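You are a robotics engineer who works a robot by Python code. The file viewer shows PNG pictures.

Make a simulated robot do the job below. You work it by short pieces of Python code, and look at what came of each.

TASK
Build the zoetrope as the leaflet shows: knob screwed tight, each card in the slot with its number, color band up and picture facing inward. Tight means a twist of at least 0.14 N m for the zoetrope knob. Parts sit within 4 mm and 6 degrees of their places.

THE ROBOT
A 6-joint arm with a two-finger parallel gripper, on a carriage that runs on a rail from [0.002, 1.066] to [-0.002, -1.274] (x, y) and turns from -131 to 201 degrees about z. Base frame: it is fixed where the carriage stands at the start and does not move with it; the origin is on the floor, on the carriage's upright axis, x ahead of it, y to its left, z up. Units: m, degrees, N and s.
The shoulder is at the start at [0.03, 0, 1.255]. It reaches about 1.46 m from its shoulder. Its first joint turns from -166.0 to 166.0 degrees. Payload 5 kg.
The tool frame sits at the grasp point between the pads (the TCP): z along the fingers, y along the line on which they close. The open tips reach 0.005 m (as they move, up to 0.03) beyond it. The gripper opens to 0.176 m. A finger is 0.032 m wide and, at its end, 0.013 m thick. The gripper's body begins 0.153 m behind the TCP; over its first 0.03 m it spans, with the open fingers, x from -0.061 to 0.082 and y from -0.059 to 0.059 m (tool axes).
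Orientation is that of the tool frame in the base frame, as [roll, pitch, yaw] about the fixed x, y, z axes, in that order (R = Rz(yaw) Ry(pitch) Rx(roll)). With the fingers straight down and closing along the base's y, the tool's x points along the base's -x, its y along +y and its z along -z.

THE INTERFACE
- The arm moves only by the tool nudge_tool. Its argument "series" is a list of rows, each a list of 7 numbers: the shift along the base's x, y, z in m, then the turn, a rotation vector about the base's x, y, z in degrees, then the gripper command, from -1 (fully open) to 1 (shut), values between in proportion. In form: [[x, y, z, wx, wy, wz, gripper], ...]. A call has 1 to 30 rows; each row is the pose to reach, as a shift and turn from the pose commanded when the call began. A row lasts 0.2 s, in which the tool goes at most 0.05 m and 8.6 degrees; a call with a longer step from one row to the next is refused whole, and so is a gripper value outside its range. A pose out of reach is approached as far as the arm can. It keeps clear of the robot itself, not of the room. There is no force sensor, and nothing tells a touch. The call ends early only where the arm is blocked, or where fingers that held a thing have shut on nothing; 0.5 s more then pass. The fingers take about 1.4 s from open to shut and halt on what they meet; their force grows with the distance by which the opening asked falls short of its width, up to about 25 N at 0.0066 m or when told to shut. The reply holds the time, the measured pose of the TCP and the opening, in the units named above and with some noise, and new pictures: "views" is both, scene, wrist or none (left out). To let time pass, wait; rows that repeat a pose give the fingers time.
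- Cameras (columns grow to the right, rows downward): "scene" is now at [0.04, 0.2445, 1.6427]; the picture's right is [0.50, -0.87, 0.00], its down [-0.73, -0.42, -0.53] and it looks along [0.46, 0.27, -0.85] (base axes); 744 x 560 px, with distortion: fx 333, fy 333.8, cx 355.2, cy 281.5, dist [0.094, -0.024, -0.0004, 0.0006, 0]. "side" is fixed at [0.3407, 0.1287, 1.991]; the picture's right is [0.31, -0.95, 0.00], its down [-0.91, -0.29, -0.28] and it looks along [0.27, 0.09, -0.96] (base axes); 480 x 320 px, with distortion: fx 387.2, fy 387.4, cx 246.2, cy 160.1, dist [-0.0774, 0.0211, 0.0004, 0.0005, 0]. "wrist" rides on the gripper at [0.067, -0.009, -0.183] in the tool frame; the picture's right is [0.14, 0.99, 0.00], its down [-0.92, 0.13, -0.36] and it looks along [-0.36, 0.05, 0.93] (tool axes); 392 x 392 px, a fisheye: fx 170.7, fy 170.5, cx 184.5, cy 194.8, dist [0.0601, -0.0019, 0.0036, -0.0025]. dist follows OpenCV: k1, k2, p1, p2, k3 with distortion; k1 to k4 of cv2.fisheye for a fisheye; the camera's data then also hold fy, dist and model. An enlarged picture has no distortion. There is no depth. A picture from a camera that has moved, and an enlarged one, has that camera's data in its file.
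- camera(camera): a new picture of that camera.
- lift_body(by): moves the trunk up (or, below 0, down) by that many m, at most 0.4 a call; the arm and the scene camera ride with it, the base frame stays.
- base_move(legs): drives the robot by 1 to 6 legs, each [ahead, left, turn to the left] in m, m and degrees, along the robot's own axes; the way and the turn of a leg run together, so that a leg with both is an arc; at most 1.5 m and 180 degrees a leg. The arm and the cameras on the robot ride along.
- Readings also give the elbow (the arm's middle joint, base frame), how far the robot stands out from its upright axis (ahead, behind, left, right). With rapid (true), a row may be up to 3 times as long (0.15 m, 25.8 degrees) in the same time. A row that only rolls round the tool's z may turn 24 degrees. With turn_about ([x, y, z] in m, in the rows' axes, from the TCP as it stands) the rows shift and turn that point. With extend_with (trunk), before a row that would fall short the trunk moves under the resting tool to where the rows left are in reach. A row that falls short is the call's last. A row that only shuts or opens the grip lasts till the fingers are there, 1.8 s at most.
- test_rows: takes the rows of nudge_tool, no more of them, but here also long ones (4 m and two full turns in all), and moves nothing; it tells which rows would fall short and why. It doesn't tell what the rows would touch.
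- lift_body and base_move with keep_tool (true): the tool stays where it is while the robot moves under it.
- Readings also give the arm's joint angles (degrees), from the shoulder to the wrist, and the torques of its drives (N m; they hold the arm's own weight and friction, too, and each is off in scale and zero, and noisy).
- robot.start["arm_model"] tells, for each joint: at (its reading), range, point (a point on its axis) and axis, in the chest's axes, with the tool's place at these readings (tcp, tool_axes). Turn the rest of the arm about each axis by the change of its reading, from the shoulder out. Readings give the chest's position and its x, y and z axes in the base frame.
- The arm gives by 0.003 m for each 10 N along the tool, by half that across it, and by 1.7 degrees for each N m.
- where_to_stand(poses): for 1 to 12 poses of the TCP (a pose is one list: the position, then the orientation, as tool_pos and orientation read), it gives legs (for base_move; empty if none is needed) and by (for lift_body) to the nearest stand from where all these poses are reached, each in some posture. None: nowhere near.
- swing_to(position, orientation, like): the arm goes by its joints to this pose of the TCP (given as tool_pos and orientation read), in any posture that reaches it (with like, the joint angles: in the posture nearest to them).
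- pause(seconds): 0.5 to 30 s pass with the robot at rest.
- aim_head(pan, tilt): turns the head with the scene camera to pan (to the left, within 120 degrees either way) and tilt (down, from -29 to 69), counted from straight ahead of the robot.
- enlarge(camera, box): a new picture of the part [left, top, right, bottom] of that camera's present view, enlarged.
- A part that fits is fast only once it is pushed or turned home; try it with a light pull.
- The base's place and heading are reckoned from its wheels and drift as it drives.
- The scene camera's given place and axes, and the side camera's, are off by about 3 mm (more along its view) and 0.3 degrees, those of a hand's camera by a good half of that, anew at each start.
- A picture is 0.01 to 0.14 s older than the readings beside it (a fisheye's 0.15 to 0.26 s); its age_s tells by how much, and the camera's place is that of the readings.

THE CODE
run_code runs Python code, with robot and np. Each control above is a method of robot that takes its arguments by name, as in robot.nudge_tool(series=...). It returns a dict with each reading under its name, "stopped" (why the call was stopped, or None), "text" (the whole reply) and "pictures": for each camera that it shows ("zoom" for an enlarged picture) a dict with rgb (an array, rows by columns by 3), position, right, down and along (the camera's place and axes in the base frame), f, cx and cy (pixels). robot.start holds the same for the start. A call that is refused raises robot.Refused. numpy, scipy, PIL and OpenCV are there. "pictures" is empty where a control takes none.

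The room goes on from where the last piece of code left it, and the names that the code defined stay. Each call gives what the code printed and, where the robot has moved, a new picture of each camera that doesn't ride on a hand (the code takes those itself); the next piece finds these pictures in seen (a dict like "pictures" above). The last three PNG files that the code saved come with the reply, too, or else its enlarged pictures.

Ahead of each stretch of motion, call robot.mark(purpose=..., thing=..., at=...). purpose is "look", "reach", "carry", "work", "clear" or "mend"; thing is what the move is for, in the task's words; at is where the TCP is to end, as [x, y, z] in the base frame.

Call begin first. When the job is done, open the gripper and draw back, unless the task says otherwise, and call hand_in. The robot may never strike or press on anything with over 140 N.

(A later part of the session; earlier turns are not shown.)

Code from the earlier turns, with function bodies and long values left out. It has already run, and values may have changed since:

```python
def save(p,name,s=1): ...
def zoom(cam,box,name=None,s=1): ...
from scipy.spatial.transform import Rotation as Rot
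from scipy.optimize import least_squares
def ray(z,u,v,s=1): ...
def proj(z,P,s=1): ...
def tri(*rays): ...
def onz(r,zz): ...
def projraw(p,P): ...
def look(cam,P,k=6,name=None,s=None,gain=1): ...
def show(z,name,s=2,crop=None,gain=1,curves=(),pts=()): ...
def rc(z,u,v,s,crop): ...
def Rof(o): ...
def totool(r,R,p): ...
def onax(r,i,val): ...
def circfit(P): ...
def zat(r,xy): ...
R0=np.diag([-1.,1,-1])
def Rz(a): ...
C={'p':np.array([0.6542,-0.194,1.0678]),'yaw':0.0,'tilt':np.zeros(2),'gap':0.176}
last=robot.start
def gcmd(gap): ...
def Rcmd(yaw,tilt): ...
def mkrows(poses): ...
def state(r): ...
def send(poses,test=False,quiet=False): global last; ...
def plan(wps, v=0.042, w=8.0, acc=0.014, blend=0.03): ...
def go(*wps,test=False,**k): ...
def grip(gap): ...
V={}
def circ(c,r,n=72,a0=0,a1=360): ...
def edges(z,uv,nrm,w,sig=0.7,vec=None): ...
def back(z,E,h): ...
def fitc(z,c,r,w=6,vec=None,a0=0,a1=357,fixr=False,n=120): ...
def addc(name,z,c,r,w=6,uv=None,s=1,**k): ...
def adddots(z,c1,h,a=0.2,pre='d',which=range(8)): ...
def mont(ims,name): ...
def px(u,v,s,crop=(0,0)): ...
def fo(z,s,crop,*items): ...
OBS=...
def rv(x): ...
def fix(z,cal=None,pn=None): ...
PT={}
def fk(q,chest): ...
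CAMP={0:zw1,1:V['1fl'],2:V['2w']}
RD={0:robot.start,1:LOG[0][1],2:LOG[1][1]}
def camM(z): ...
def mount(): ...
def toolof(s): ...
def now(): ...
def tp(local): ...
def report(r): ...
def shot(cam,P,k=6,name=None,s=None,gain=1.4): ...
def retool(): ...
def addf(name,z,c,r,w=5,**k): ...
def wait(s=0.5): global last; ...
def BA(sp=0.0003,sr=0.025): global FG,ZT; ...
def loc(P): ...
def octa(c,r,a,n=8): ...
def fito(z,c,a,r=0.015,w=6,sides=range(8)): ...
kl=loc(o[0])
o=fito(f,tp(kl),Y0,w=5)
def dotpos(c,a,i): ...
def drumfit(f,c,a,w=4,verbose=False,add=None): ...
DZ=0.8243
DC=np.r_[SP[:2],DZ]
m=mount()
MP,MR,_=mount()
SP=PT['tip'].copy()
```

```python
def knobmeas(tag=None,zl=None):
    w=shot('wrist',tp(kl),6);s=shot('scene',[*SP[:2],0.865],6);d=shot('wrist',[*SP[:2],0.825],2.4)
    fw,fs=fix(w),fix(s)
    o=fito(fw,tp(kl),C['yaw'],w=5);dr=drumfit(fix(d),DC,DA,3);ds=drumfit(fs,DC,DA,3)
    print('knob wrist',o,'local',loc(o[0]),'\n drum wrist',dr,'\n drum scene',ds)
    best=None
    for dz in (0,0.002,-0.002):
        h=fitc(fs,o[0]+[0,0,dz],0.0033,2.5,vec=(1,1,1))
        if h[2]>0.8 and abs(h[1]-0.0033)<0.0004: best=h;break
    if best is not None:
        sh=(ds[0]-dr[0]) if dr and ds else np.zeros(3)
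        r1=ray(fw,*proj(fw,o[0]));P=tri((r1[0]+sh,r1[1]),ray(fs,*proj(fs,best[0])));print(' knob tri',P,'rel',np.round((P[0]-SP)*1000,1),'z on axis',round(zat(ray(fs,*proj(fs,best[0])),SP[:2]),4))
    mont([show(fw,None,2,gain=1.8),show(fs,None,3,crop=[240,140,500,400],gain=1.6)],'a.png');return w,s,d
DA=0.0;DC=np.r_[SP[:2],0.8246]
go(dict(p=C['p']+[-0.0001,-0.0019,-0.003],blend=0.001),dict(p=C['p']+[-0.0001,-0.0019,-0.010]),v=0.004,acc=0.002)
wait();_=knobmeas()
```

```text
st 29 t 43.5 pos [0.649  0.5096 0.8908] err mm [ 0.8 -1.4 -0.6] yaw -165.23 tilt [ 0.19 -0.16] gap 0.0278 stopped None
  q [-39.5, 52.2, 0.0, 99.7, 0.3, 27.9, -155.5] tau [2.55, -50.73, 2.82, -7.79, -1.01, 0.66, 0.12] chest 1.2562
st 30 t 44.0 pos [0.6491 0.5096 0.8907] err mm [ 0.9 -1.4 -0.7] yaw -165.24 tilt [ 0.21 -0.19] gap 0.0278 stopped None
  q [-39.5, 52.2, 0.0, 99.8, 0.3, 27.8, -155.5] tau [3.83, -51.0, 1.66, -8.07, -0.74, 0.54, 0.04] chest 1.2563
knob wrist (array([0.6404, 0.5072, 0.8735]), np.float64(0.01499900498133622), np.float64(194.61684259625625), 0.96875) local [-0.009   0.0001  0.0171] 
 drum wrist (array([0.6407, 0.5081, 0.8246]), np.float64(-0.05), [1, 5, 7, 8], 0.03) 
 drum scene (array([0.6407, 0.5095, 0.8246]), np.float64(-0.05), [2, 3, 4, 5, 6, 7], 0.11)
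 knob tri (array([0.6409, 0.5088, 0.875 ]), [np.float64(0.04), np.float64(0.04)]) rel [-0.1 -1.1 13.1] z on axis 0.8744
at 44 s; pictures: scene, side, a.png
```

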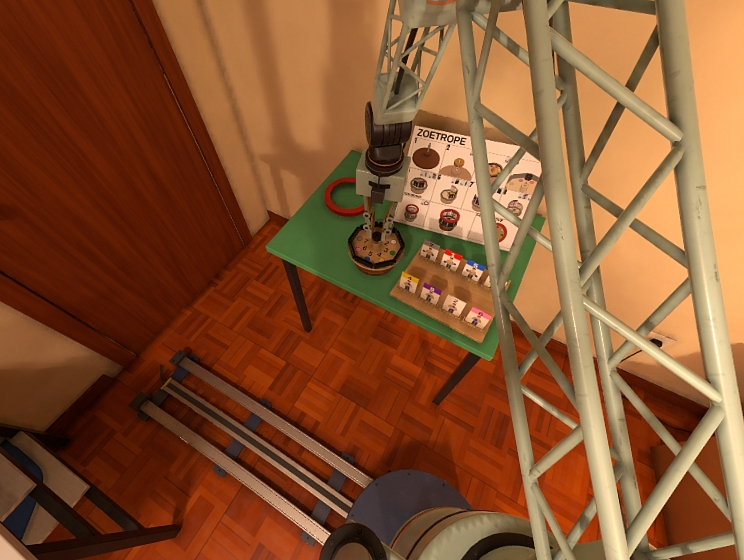

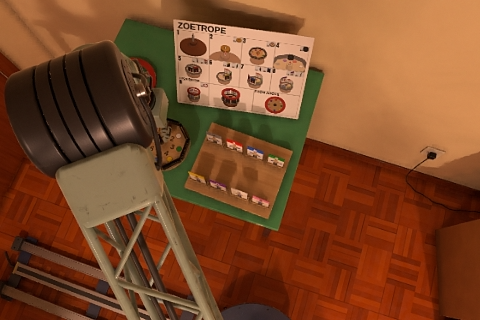

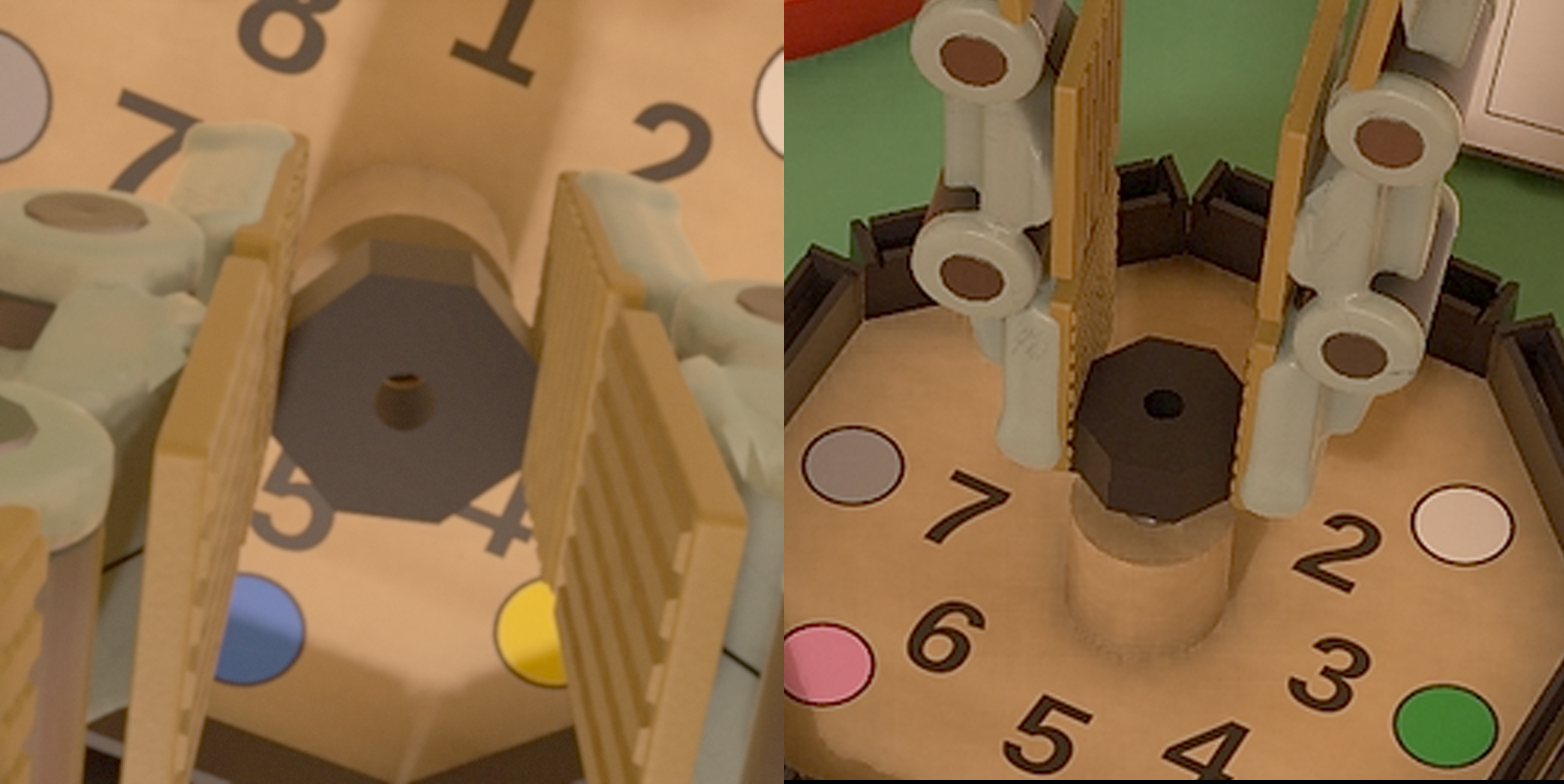

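```python
go(dict(p=C['p']+[-0.0002,0.0007,-0.004]),v=0.003,acc=0.002)
wait();_=knobmeas()
```

```text
st 31 t 44.8 pos [0.6477 0.5119 0.8898] err mm [-0.3  0.2  2.4] yaw -165.24 tilt [ 0.06 -0.23] gap 0.0283 stopped None
  q [-39.6, 52.3, 0.0, 99.7, -0.1, 27.8, -155.1] tau [2.01, -47.32, 1.83, -7.86, -0.1, 1.06, 0.06] chest 1.2563
st 32 t 45.3 pos [0.6476 0.5119 0.8897] err mm [-0.4  0.2  2.3] yaw -165.25 tilt [ 0.08 -0.27] gap 0.0283 stopped None
  q [-39.6, 52.3, 0.0, 99.7, -0.1, 27.8, -155.0] tau [0.71, -48.61, 0.43, -6.59, -0.35, 1.45, -0.15] chest 1.2563
knob wrist (array([0.6396, 0.5097, 0.8726]), np.float64(0.01493534637290109), np.float64(194.12552024649818), 1.0) local [-0.0084  0.      0.0171] 
 drum wrist (array([0.6396, 0.5096, 0.8246]), np.float64(-0.2), [1, 4, 5, 7, 8], 0.12) 
 drum scene (array([0.6406, 0.5095, 0.8246]), np.float64(-0.04), [2, 3, 4, 5, 6, 7], 0.1)
 knob tri (array([0.6405, 0.5097, 0.8725]), [np.float64(0.15), np.float64(0.15)]) rel [-0.5 -0.2 10.6] z on axis 0.8719
at 45 s; pictures: scene, side, a.png
```

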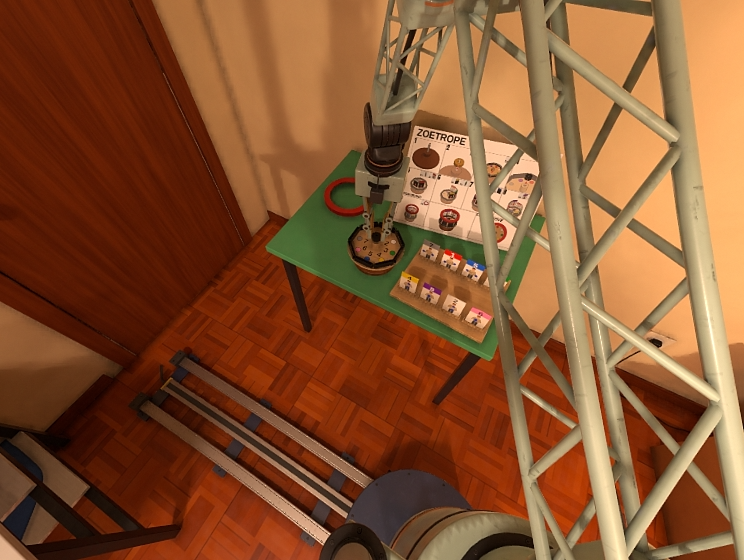

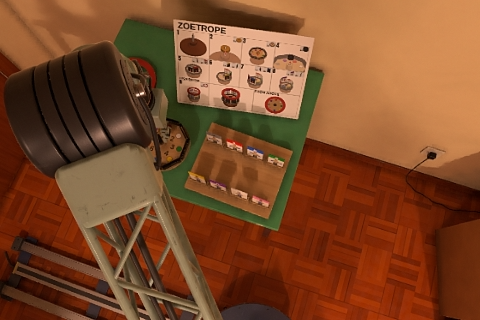

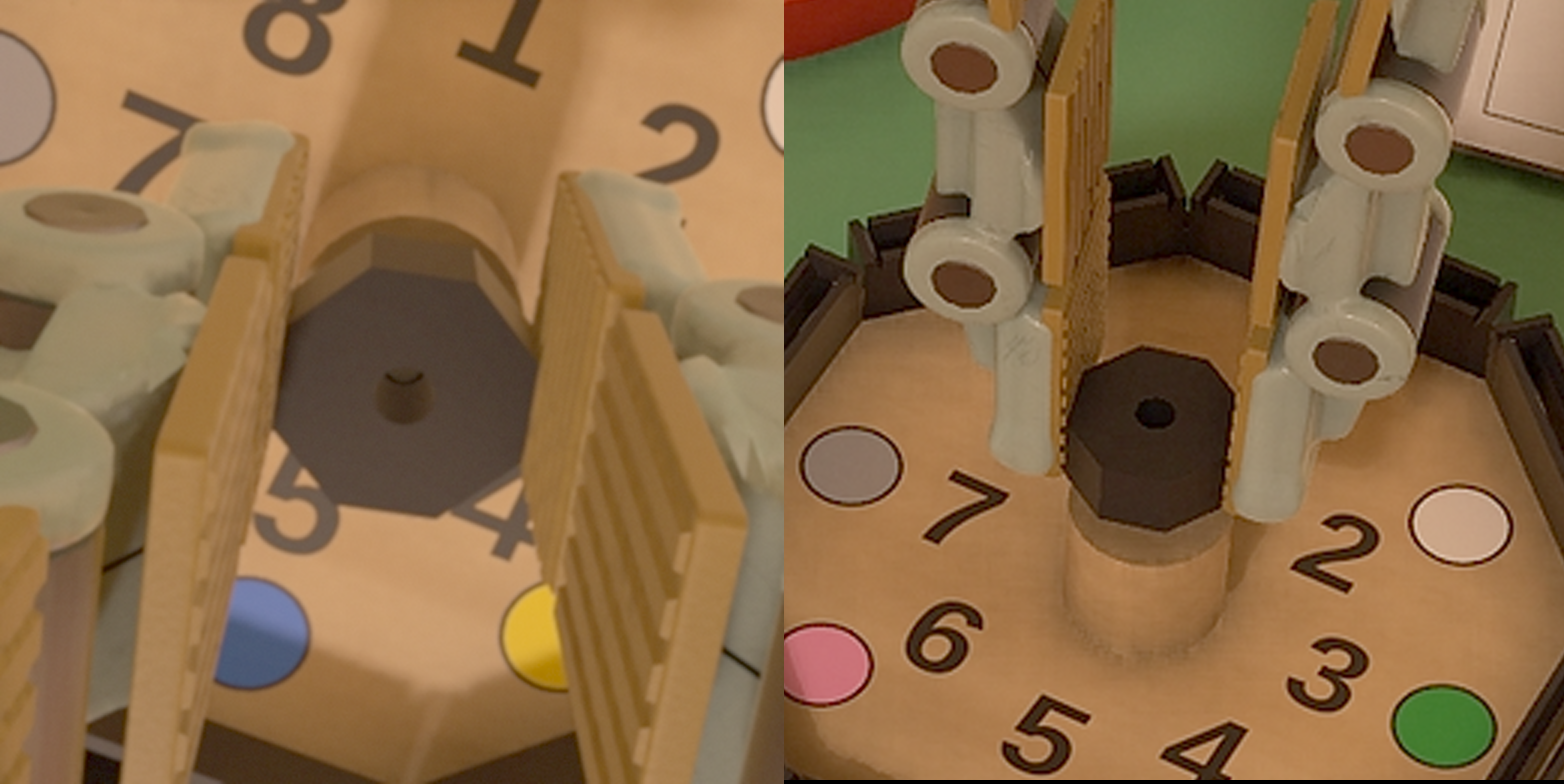

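```python
kl=np.array([-0.0084,0,0.0171])
AX=C['p']+Rz(C['yaw'])@R0@(kl*[1,1,0])+[0.0003,0.0001,0];print(AX)
def screw(da,dz,w=8.4):
    n=int(np.ceil(abs(da)/w));y0=C['yaw'];z0=C['p'][2];P=[]
    for i in range(1,n+1):
        y=y0+da*i/n;p=AX-Rz(y)@R0@(kl*[1,1,0]);p[2]=z0+dz*i/n;P.append((p,y,C['tilt'],C['gap']))
    return send(P)
robot.mark(purpose='work',thing='knob',at=[SP[0],SP[1],0.887])
screw(-165,-0.0006)
_=knobmeas()
```

```text
[0.6402 0.5096 0.8874]
st 33 t 49.7 pos [0.6342 0.506  0.8878] err mm [1.3 0.6 1. ] yaw 29.88 tilt [-0.19 -0.18] gap 0.0276 stopped None
  q [-40.1, 51.6, 0.0, 101.9, -0.5, 26.4, 10.6] tau [2.95, -44.75, 0.3, -8.01, 0.04, 0.9, -0.11] chest 1.2563
knob wrist (array([0.6416, 0.5102, 0.8707]), np.float64(0.014907100024705371), np.float64(29.579713664274575), 0.9270833333333334) local [-0.0085  0.      0.0171] 
 drum wrist (array([0.6414, 0.5093, 0.8246]), np.float64(-2.53), [3, 4, 5, 8], 0.12) 
 drum scene (array([0.6405, 0.5093, 0.8246]), np.float64(-0.05), [2, 3, 4, 5, 6, 7], 0.09)
 knob tri (array([0.6404, 0.5098, 0.8719]), [np.float64(0.15), np.float64(0.15)]) rel [-0.5 -0.1 10. ] z on axis 0.8712
at 50 s; pictures: scene, side, a.png
```

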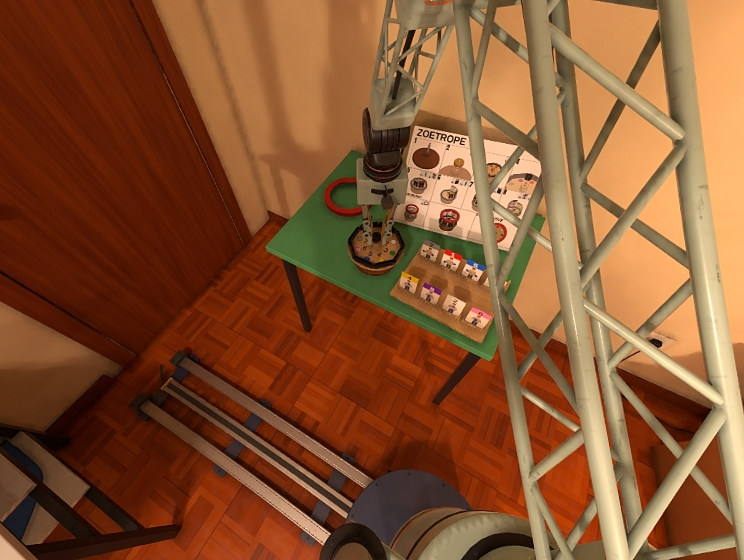

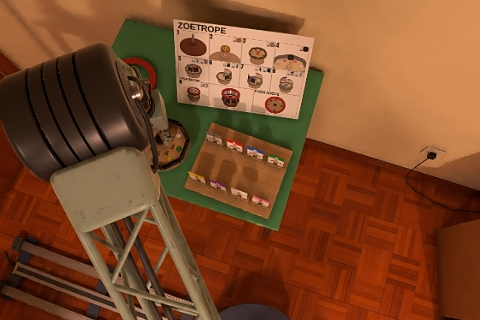

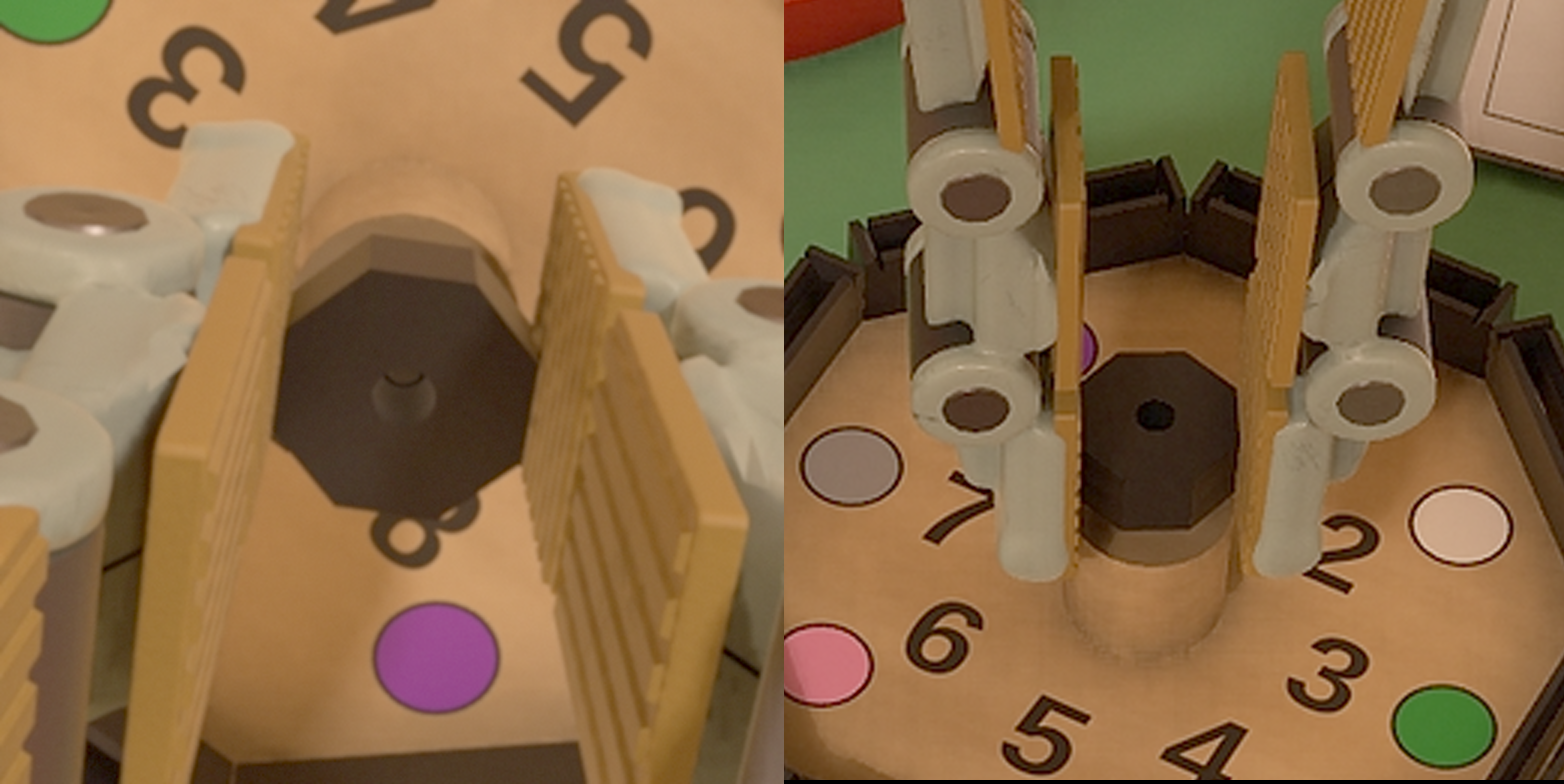

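```python
def knobz(name='a.png'):
    s=shot('scene',[*SP[:2],0.85],6);fs=fix(s);w=shot('wrist',tp(kl),6)
    global KZ
    h=fitc(fs,[*SP[:2],KZ-0.0005],0.0033,2.5,vec=(1,1,1))
    if h[2]>0.7: KZ=zat(ray(fs,*proj(fs,h[0])),SP[:2])
    o=fito(fix(w),tp(kl),C['yaw'],w=6)
    print('knob z',round(KZ,5),h[1:],'drum',drumfit(fs,DC,DA,3),'in hand',loc(o[0]),'twist',round(o[2]-C['yaw'],2),o[3])
    mont([show(fix(w),None,2,gain=1.8),show(fs,None,2,crop=[180,100,580,492],gain=1.6)],name);return s
KZ=0.8712
screw(-150,-0.0002)
s34=knobz()
```

```text
st 34 t 53.6 pos [0.6448 0.5163 0.889 ] err mm [ 0.4 -0.6  2.4] yaw -119.99 tilt [0.15 0.22] gap 0.0276 stopped None
  q [-40.0, 52.5, 0.0, 99.2, 0.4, 28.4, 159.6] tau [0.88, -48.9, 1.71, -7.37, -0.19, -0.29, 0.01] chest 1.2563
knob z 0.87119 (np.float64(0.00326474692298563), 1.0) drum (array([0.6406, 0.5096, 0.8246]), np.float64(-0.04), [2, 3, 4, 5, 6, 7], 0.1) in hand [-0.0085  0.      0.0171] twist 0.03 0.9583333333333334
at 54 s; pictures: scene, side, a.png
```

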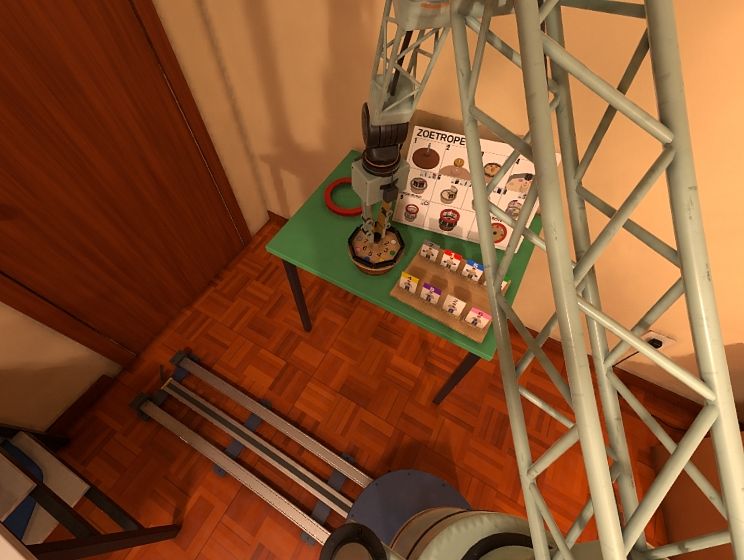

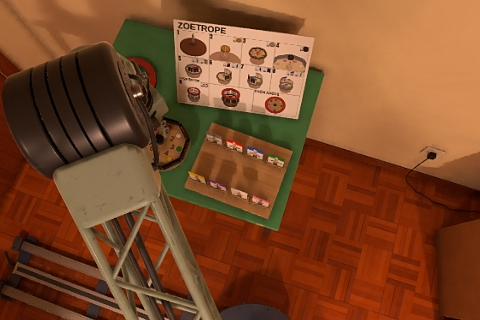

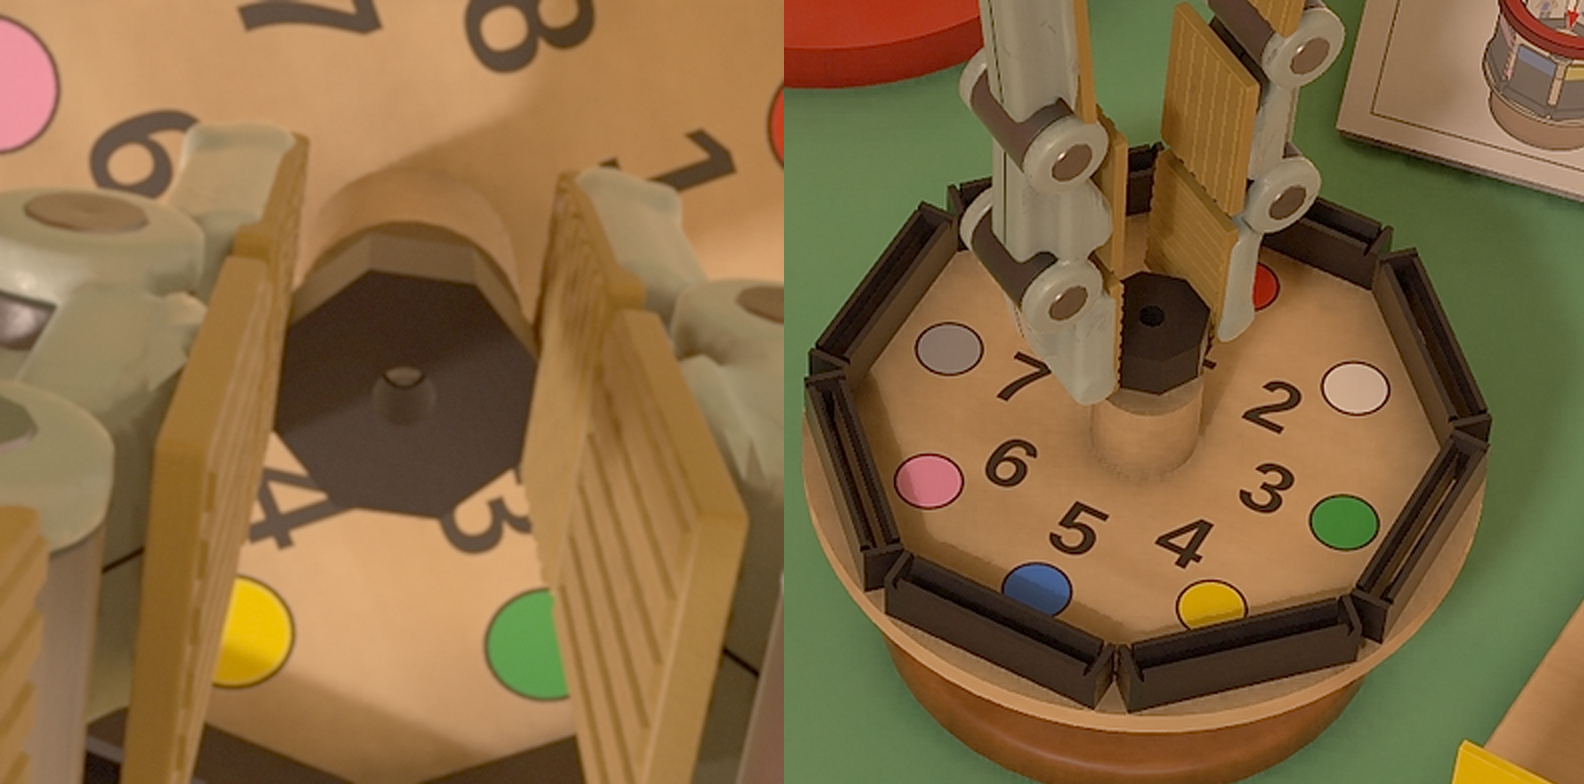

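```python
wait();w,s,d=knobmeas()
z=shot('wrist',tp(kl),14,'b.png',gain=2.2)
show(V['16sp'],'c.png',10,crop=[120,180,220,250],gain=1.2);
```

```text
st 35 t 54.1 pos [0.6454 0.5169 0.8879] err mm [ 1.  -0.   1.3] yaw -120.02 tilt [0.21 0.17] gap 0.0276 stopped None
  q [-39.9, 52.5, 0.0, 99.3, 0.5, 28.3, 159.5] tau [3.81, -48.1, 2.38, -6.59, -0.61, -0.07, 0.02] chest 1.2563
knob wrist (array([0.6411, 0.5095, 0.8708]), np.float64(0.014901953118254176), np.float64(-119.97955761830723), 0.90625) local [-0.0085  0.      0.0171] 
 drum wrist (array([0.6411, 0.5096, 0.8246]), np.float64(-0.06), [1, 3, 7, 8], 0.03) 
 drum scene (array([0.6407, 0.5095, 0.8246]), np.float64(-0.05), [2, 3, 4, 5, 6, 7], 0.11)
 knob tri (array([0.6407, 0.5097, 0.8716]), [np.float64(0.07), np.float64(0.07)]) rel [-0.2 -0.2  9.7] z on axis 0.8712
at 54 s; pictures: scene, side, a.png, b.png, c.png
```

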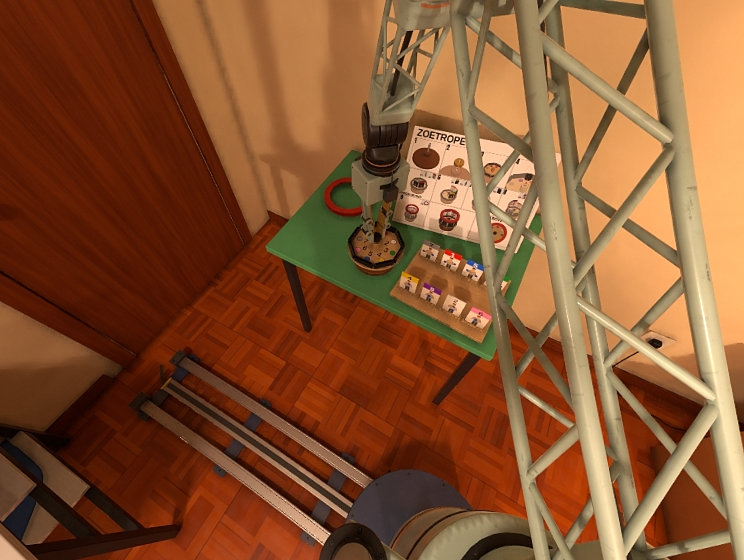

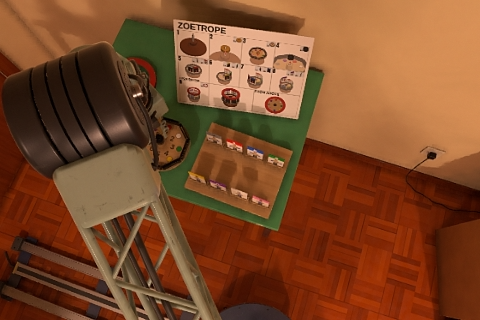

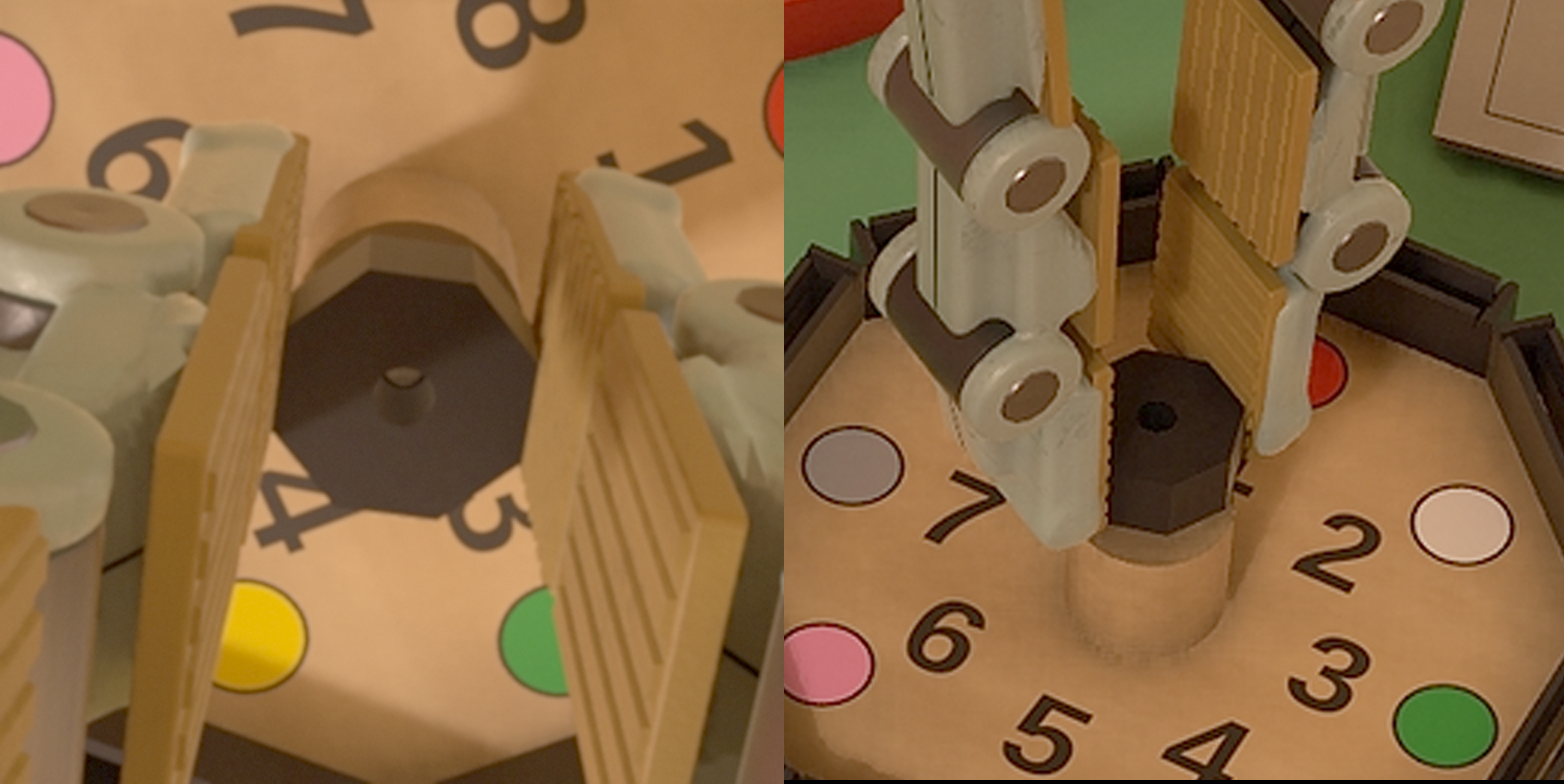

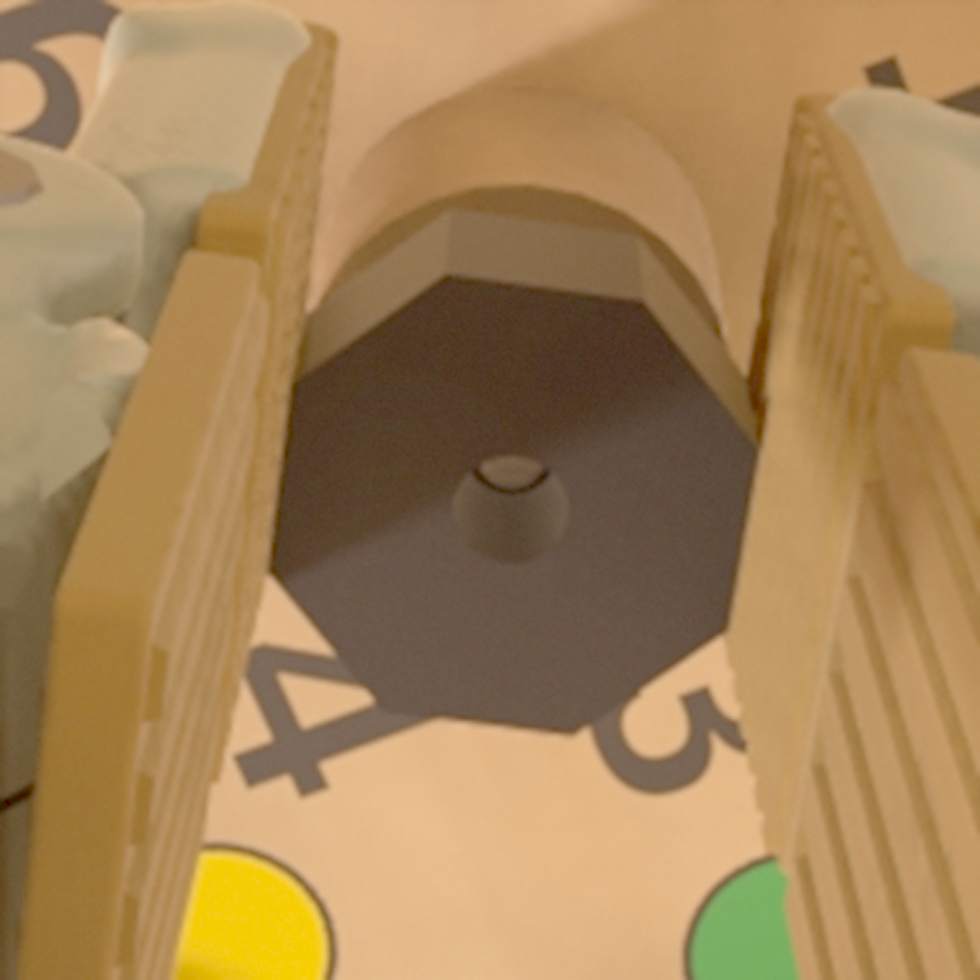

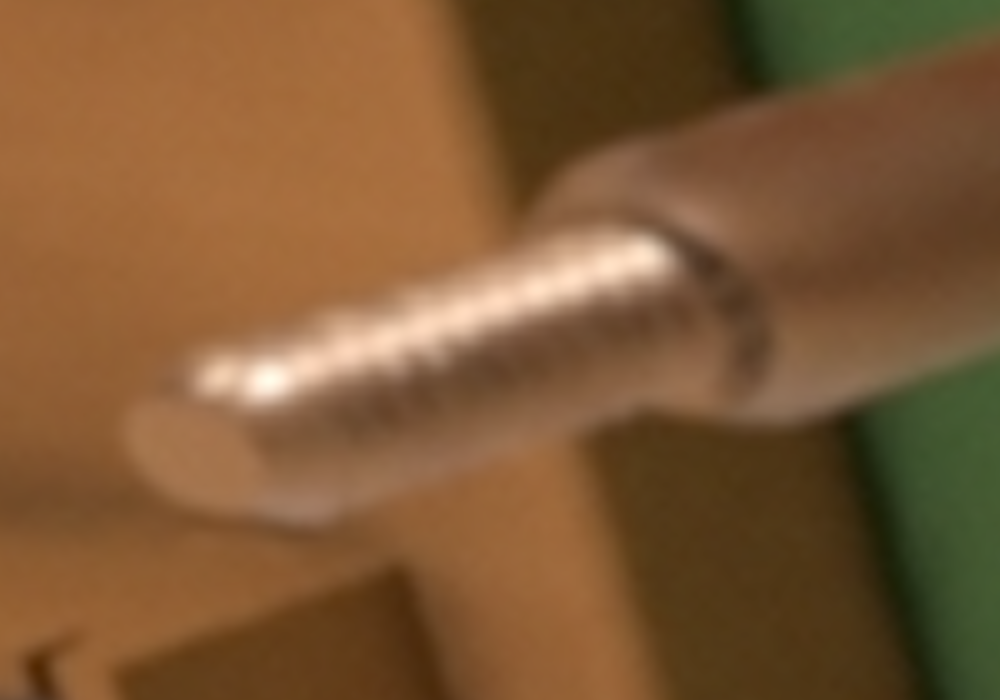

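```python
def rollrows(p,y0,y1,gap,w=23.5):
    n=int(np.ceil(abs(y1-y0)/w));return [(np.array(p),y0+(y1-y0)*i/n,C['tilt'],gap) for i in range(1,n+1)]
ctr=np.array([0.6400,0.5099,0.8866])
send([(C['p'],C['yaw'],C['tilt'],0.039),(ctr,C['yaw']+4,C['tilt'],0.039),(ctr,C['yaw']+14,C['tilt'],0.039)]+rollrows(ctr,C['yaw']+14,195,0.039))
kl=np.array([0,0,0.0155])
wait();w,s,d=knobmeas()
```

```text
st 36 t 58.8 pos [0.6409 0.5074 0.8867] err mm [ 0.9 -2.5  0.1] yaw -164.92 tilt [-0.18 -0.25] gap 0.0394 stopped None
  q [-39.9, 52.2, 0.0, 100.7, -0.5, 27.1, -154.7] tau [-0.03, -51.5, 1.51, -9.09, 0.02, 0.09, -0.08] chest 1.2563
st 37 t 59.3 pos [0.6407 0.5073 0.8868] err mm [ 0.7 -2.6  0.2] yaw -165.04 tilt [-0.17 -0.29] gap 0.0394 stopped None
  q [-39.9, 52.2, 0.0, 100.8, -0.6, 27.0, -154.5] tau [1.01, -50.25, 2.73, -9.56, -0.15, 0.12, 0.37] chest 1.2563
knob wrist (array([0.6409, 0.508 , 0.8713]), np.float64(0.014950655708572546), np.float64(194.82984563389886), 0.9895833333333334) local [ 0.0003 -0.0007  0.0155] 
 drum wrist (array([0.6411, 0.5079, 0.8246]), np.float64(-0.08), [1, 5, 7, 8], 0.15) 
 drum scene (array([0.6407, 0.5094, 0.8246]), np.float64(-0.04), [2, 3, 4, 5, 6, 7], 0.1)
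 knob tri (array([0.6406, 0.5096, 0.8718]), [np.float64(0.06), np.float64(0.06)]) rel [-0.4 -0.3  9.8] z on axis 0.8712
at 59 s; pictures: scene, side, a.png
```

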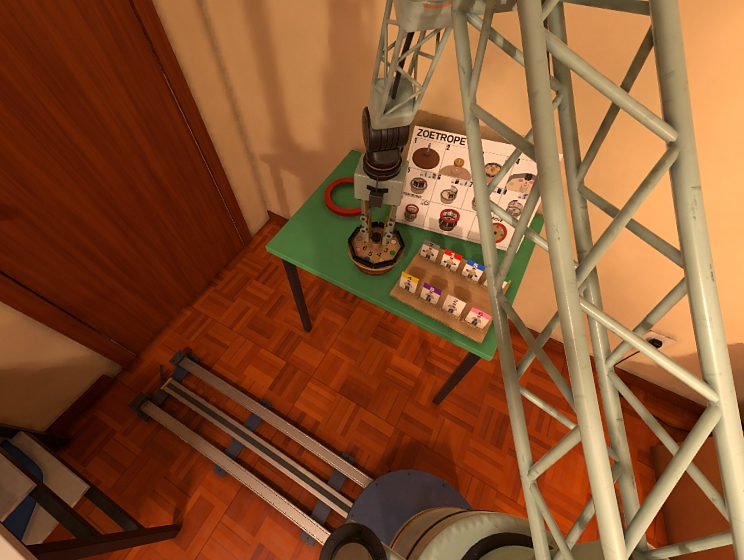

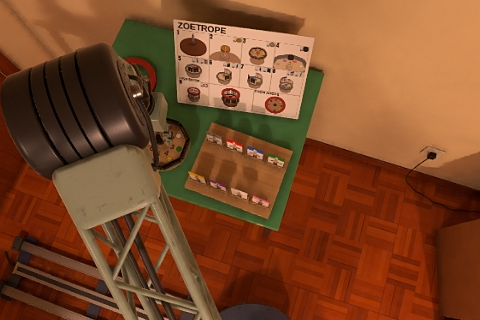

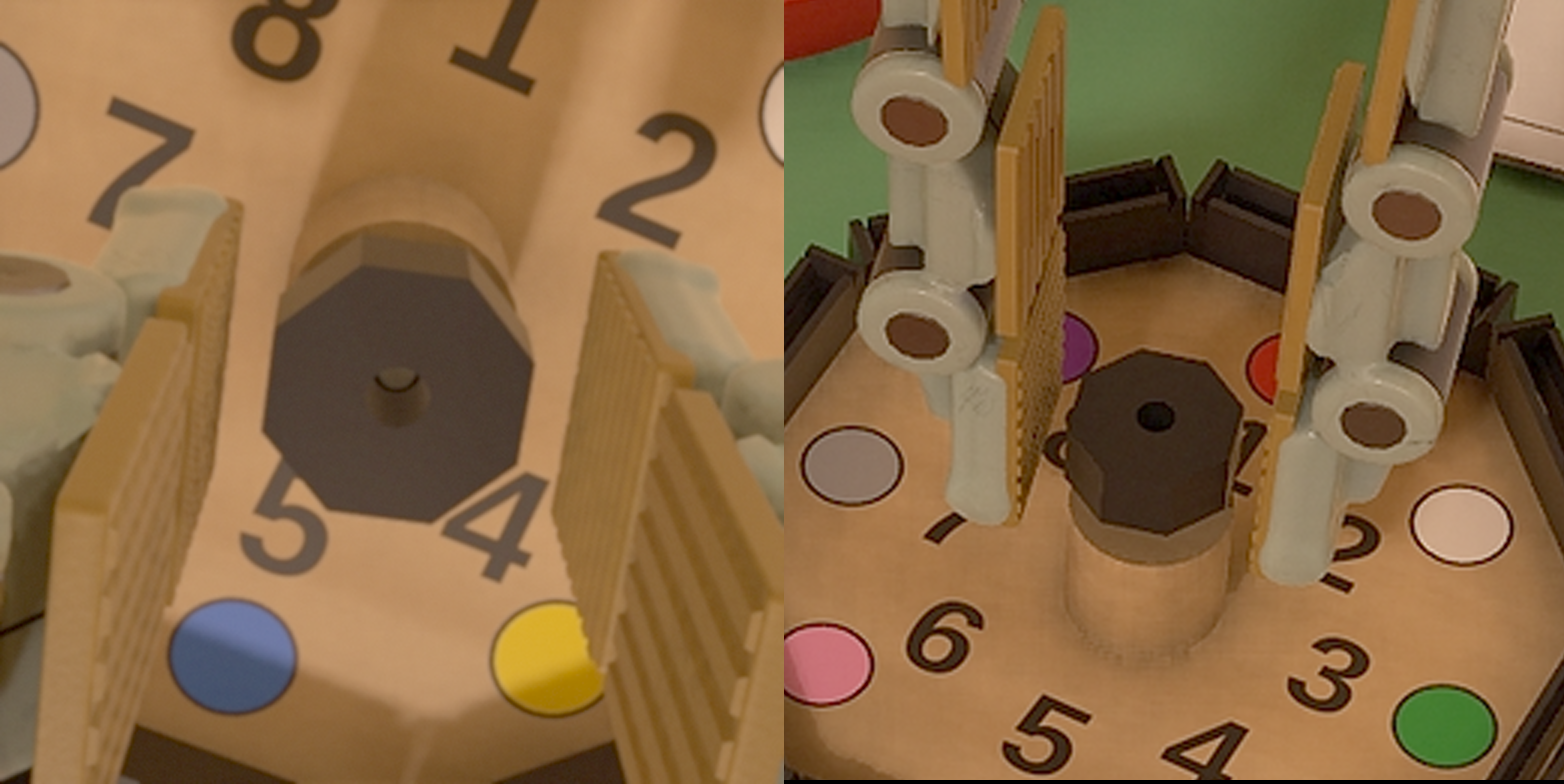

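```python
ctr=np.array([0.6400,0.5103,0.8866]);GK=0.023
send([(ctr,195,C['tilt'],0.034),(ctr,195,C['tilt'],GK),(ctr-[0,0,0.0012],192,C['tilt'],GK)]+rollrows(ctr-[0,0,0.0012],192,30,GK))
s38=knobz('b.png')
if last['finger_gap']<0.0285 and not last['stopped']:
    send(rollrows(C['p'],30,-120,GK));wait();w,s,d=knobmeas()
```

```text
st 38 t 62.5 pos [0.6394 0.5098 0.8863] err mm [-0.6 -0.5  0.9] yaw 29.84 tilt [0.   0.06] gap 0.0275 stopped None
  q [-39.9, 52.3, 0.0, 100.7, 0.0, 26.9, 9.9] tau [2.1, -51.38, 1.97, -10.9, -0.51, 0.38, -0.1] chest 1.2563
knob z 0.87068 (np.float64(0.00330895258621651), 1.0) drum (array([0.6406, 0.5095, 0.8246]), np.float64(-0.04), [2, 3, 4, 5, 6, 7], 0.11) in hand [-0.0005  0.      0.0155] twist -0.11 0.9895833333333334
st 39 t 64.7 pos [0.641  0.5093 0.8843] err mm [ 1.  -1.  -1.1] yaw -120.36 tilt [ 0.19 -0.16] gap 0.0275 stopped None
  q [-39.9, 52.3, 0.0, 100.8, -0.1, 26.7, 160.3] tau [2.48, -49.3, 0.46, -9.14, -0.18, 1.5, 0.2] chest 1.2563
st 40 t 65.2 pos [0.641  0.5093 0.8843] err mm [ 1.  -1.  -1.1] yaw -120.35 tilt [ 0.15 -0.1 ] gap 0.0275 stopped None
  q [-39.9, 52.3, 0.0, 100.8, -0.1, 26.8, 160.2] tau [1.05, -49.68, 3.74, -9.13, -0.03, 0.89, 0.13] chest 1.2563
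knob wrist (array([0.6408, 0.5089, 0.8688]), np.float64(0.01496053248209863), np.float64(-120.08833809040601), 1.0) local [-0.0005  0.      0.0155] 
 drum wrist (array([0.6408, 0.5091, 0.8246]), np.float64(-0.12), [1, 6, 7, 8], 0.02) 
 drum scene (array([0.6405, 0.5096, 0.8246]), np.float64(-0.04), [2, 3, 4, 5, 6, 7], 0.1)
 knob tri (array([0.6407, 0.51  , 0.8706]), [np.float64(0.06), np.float64(0.06)]) rel [-0.3  0.1  8.7] z on axis 0.8703
at 65 s; pictures: scene, side, b.png, a.png
```

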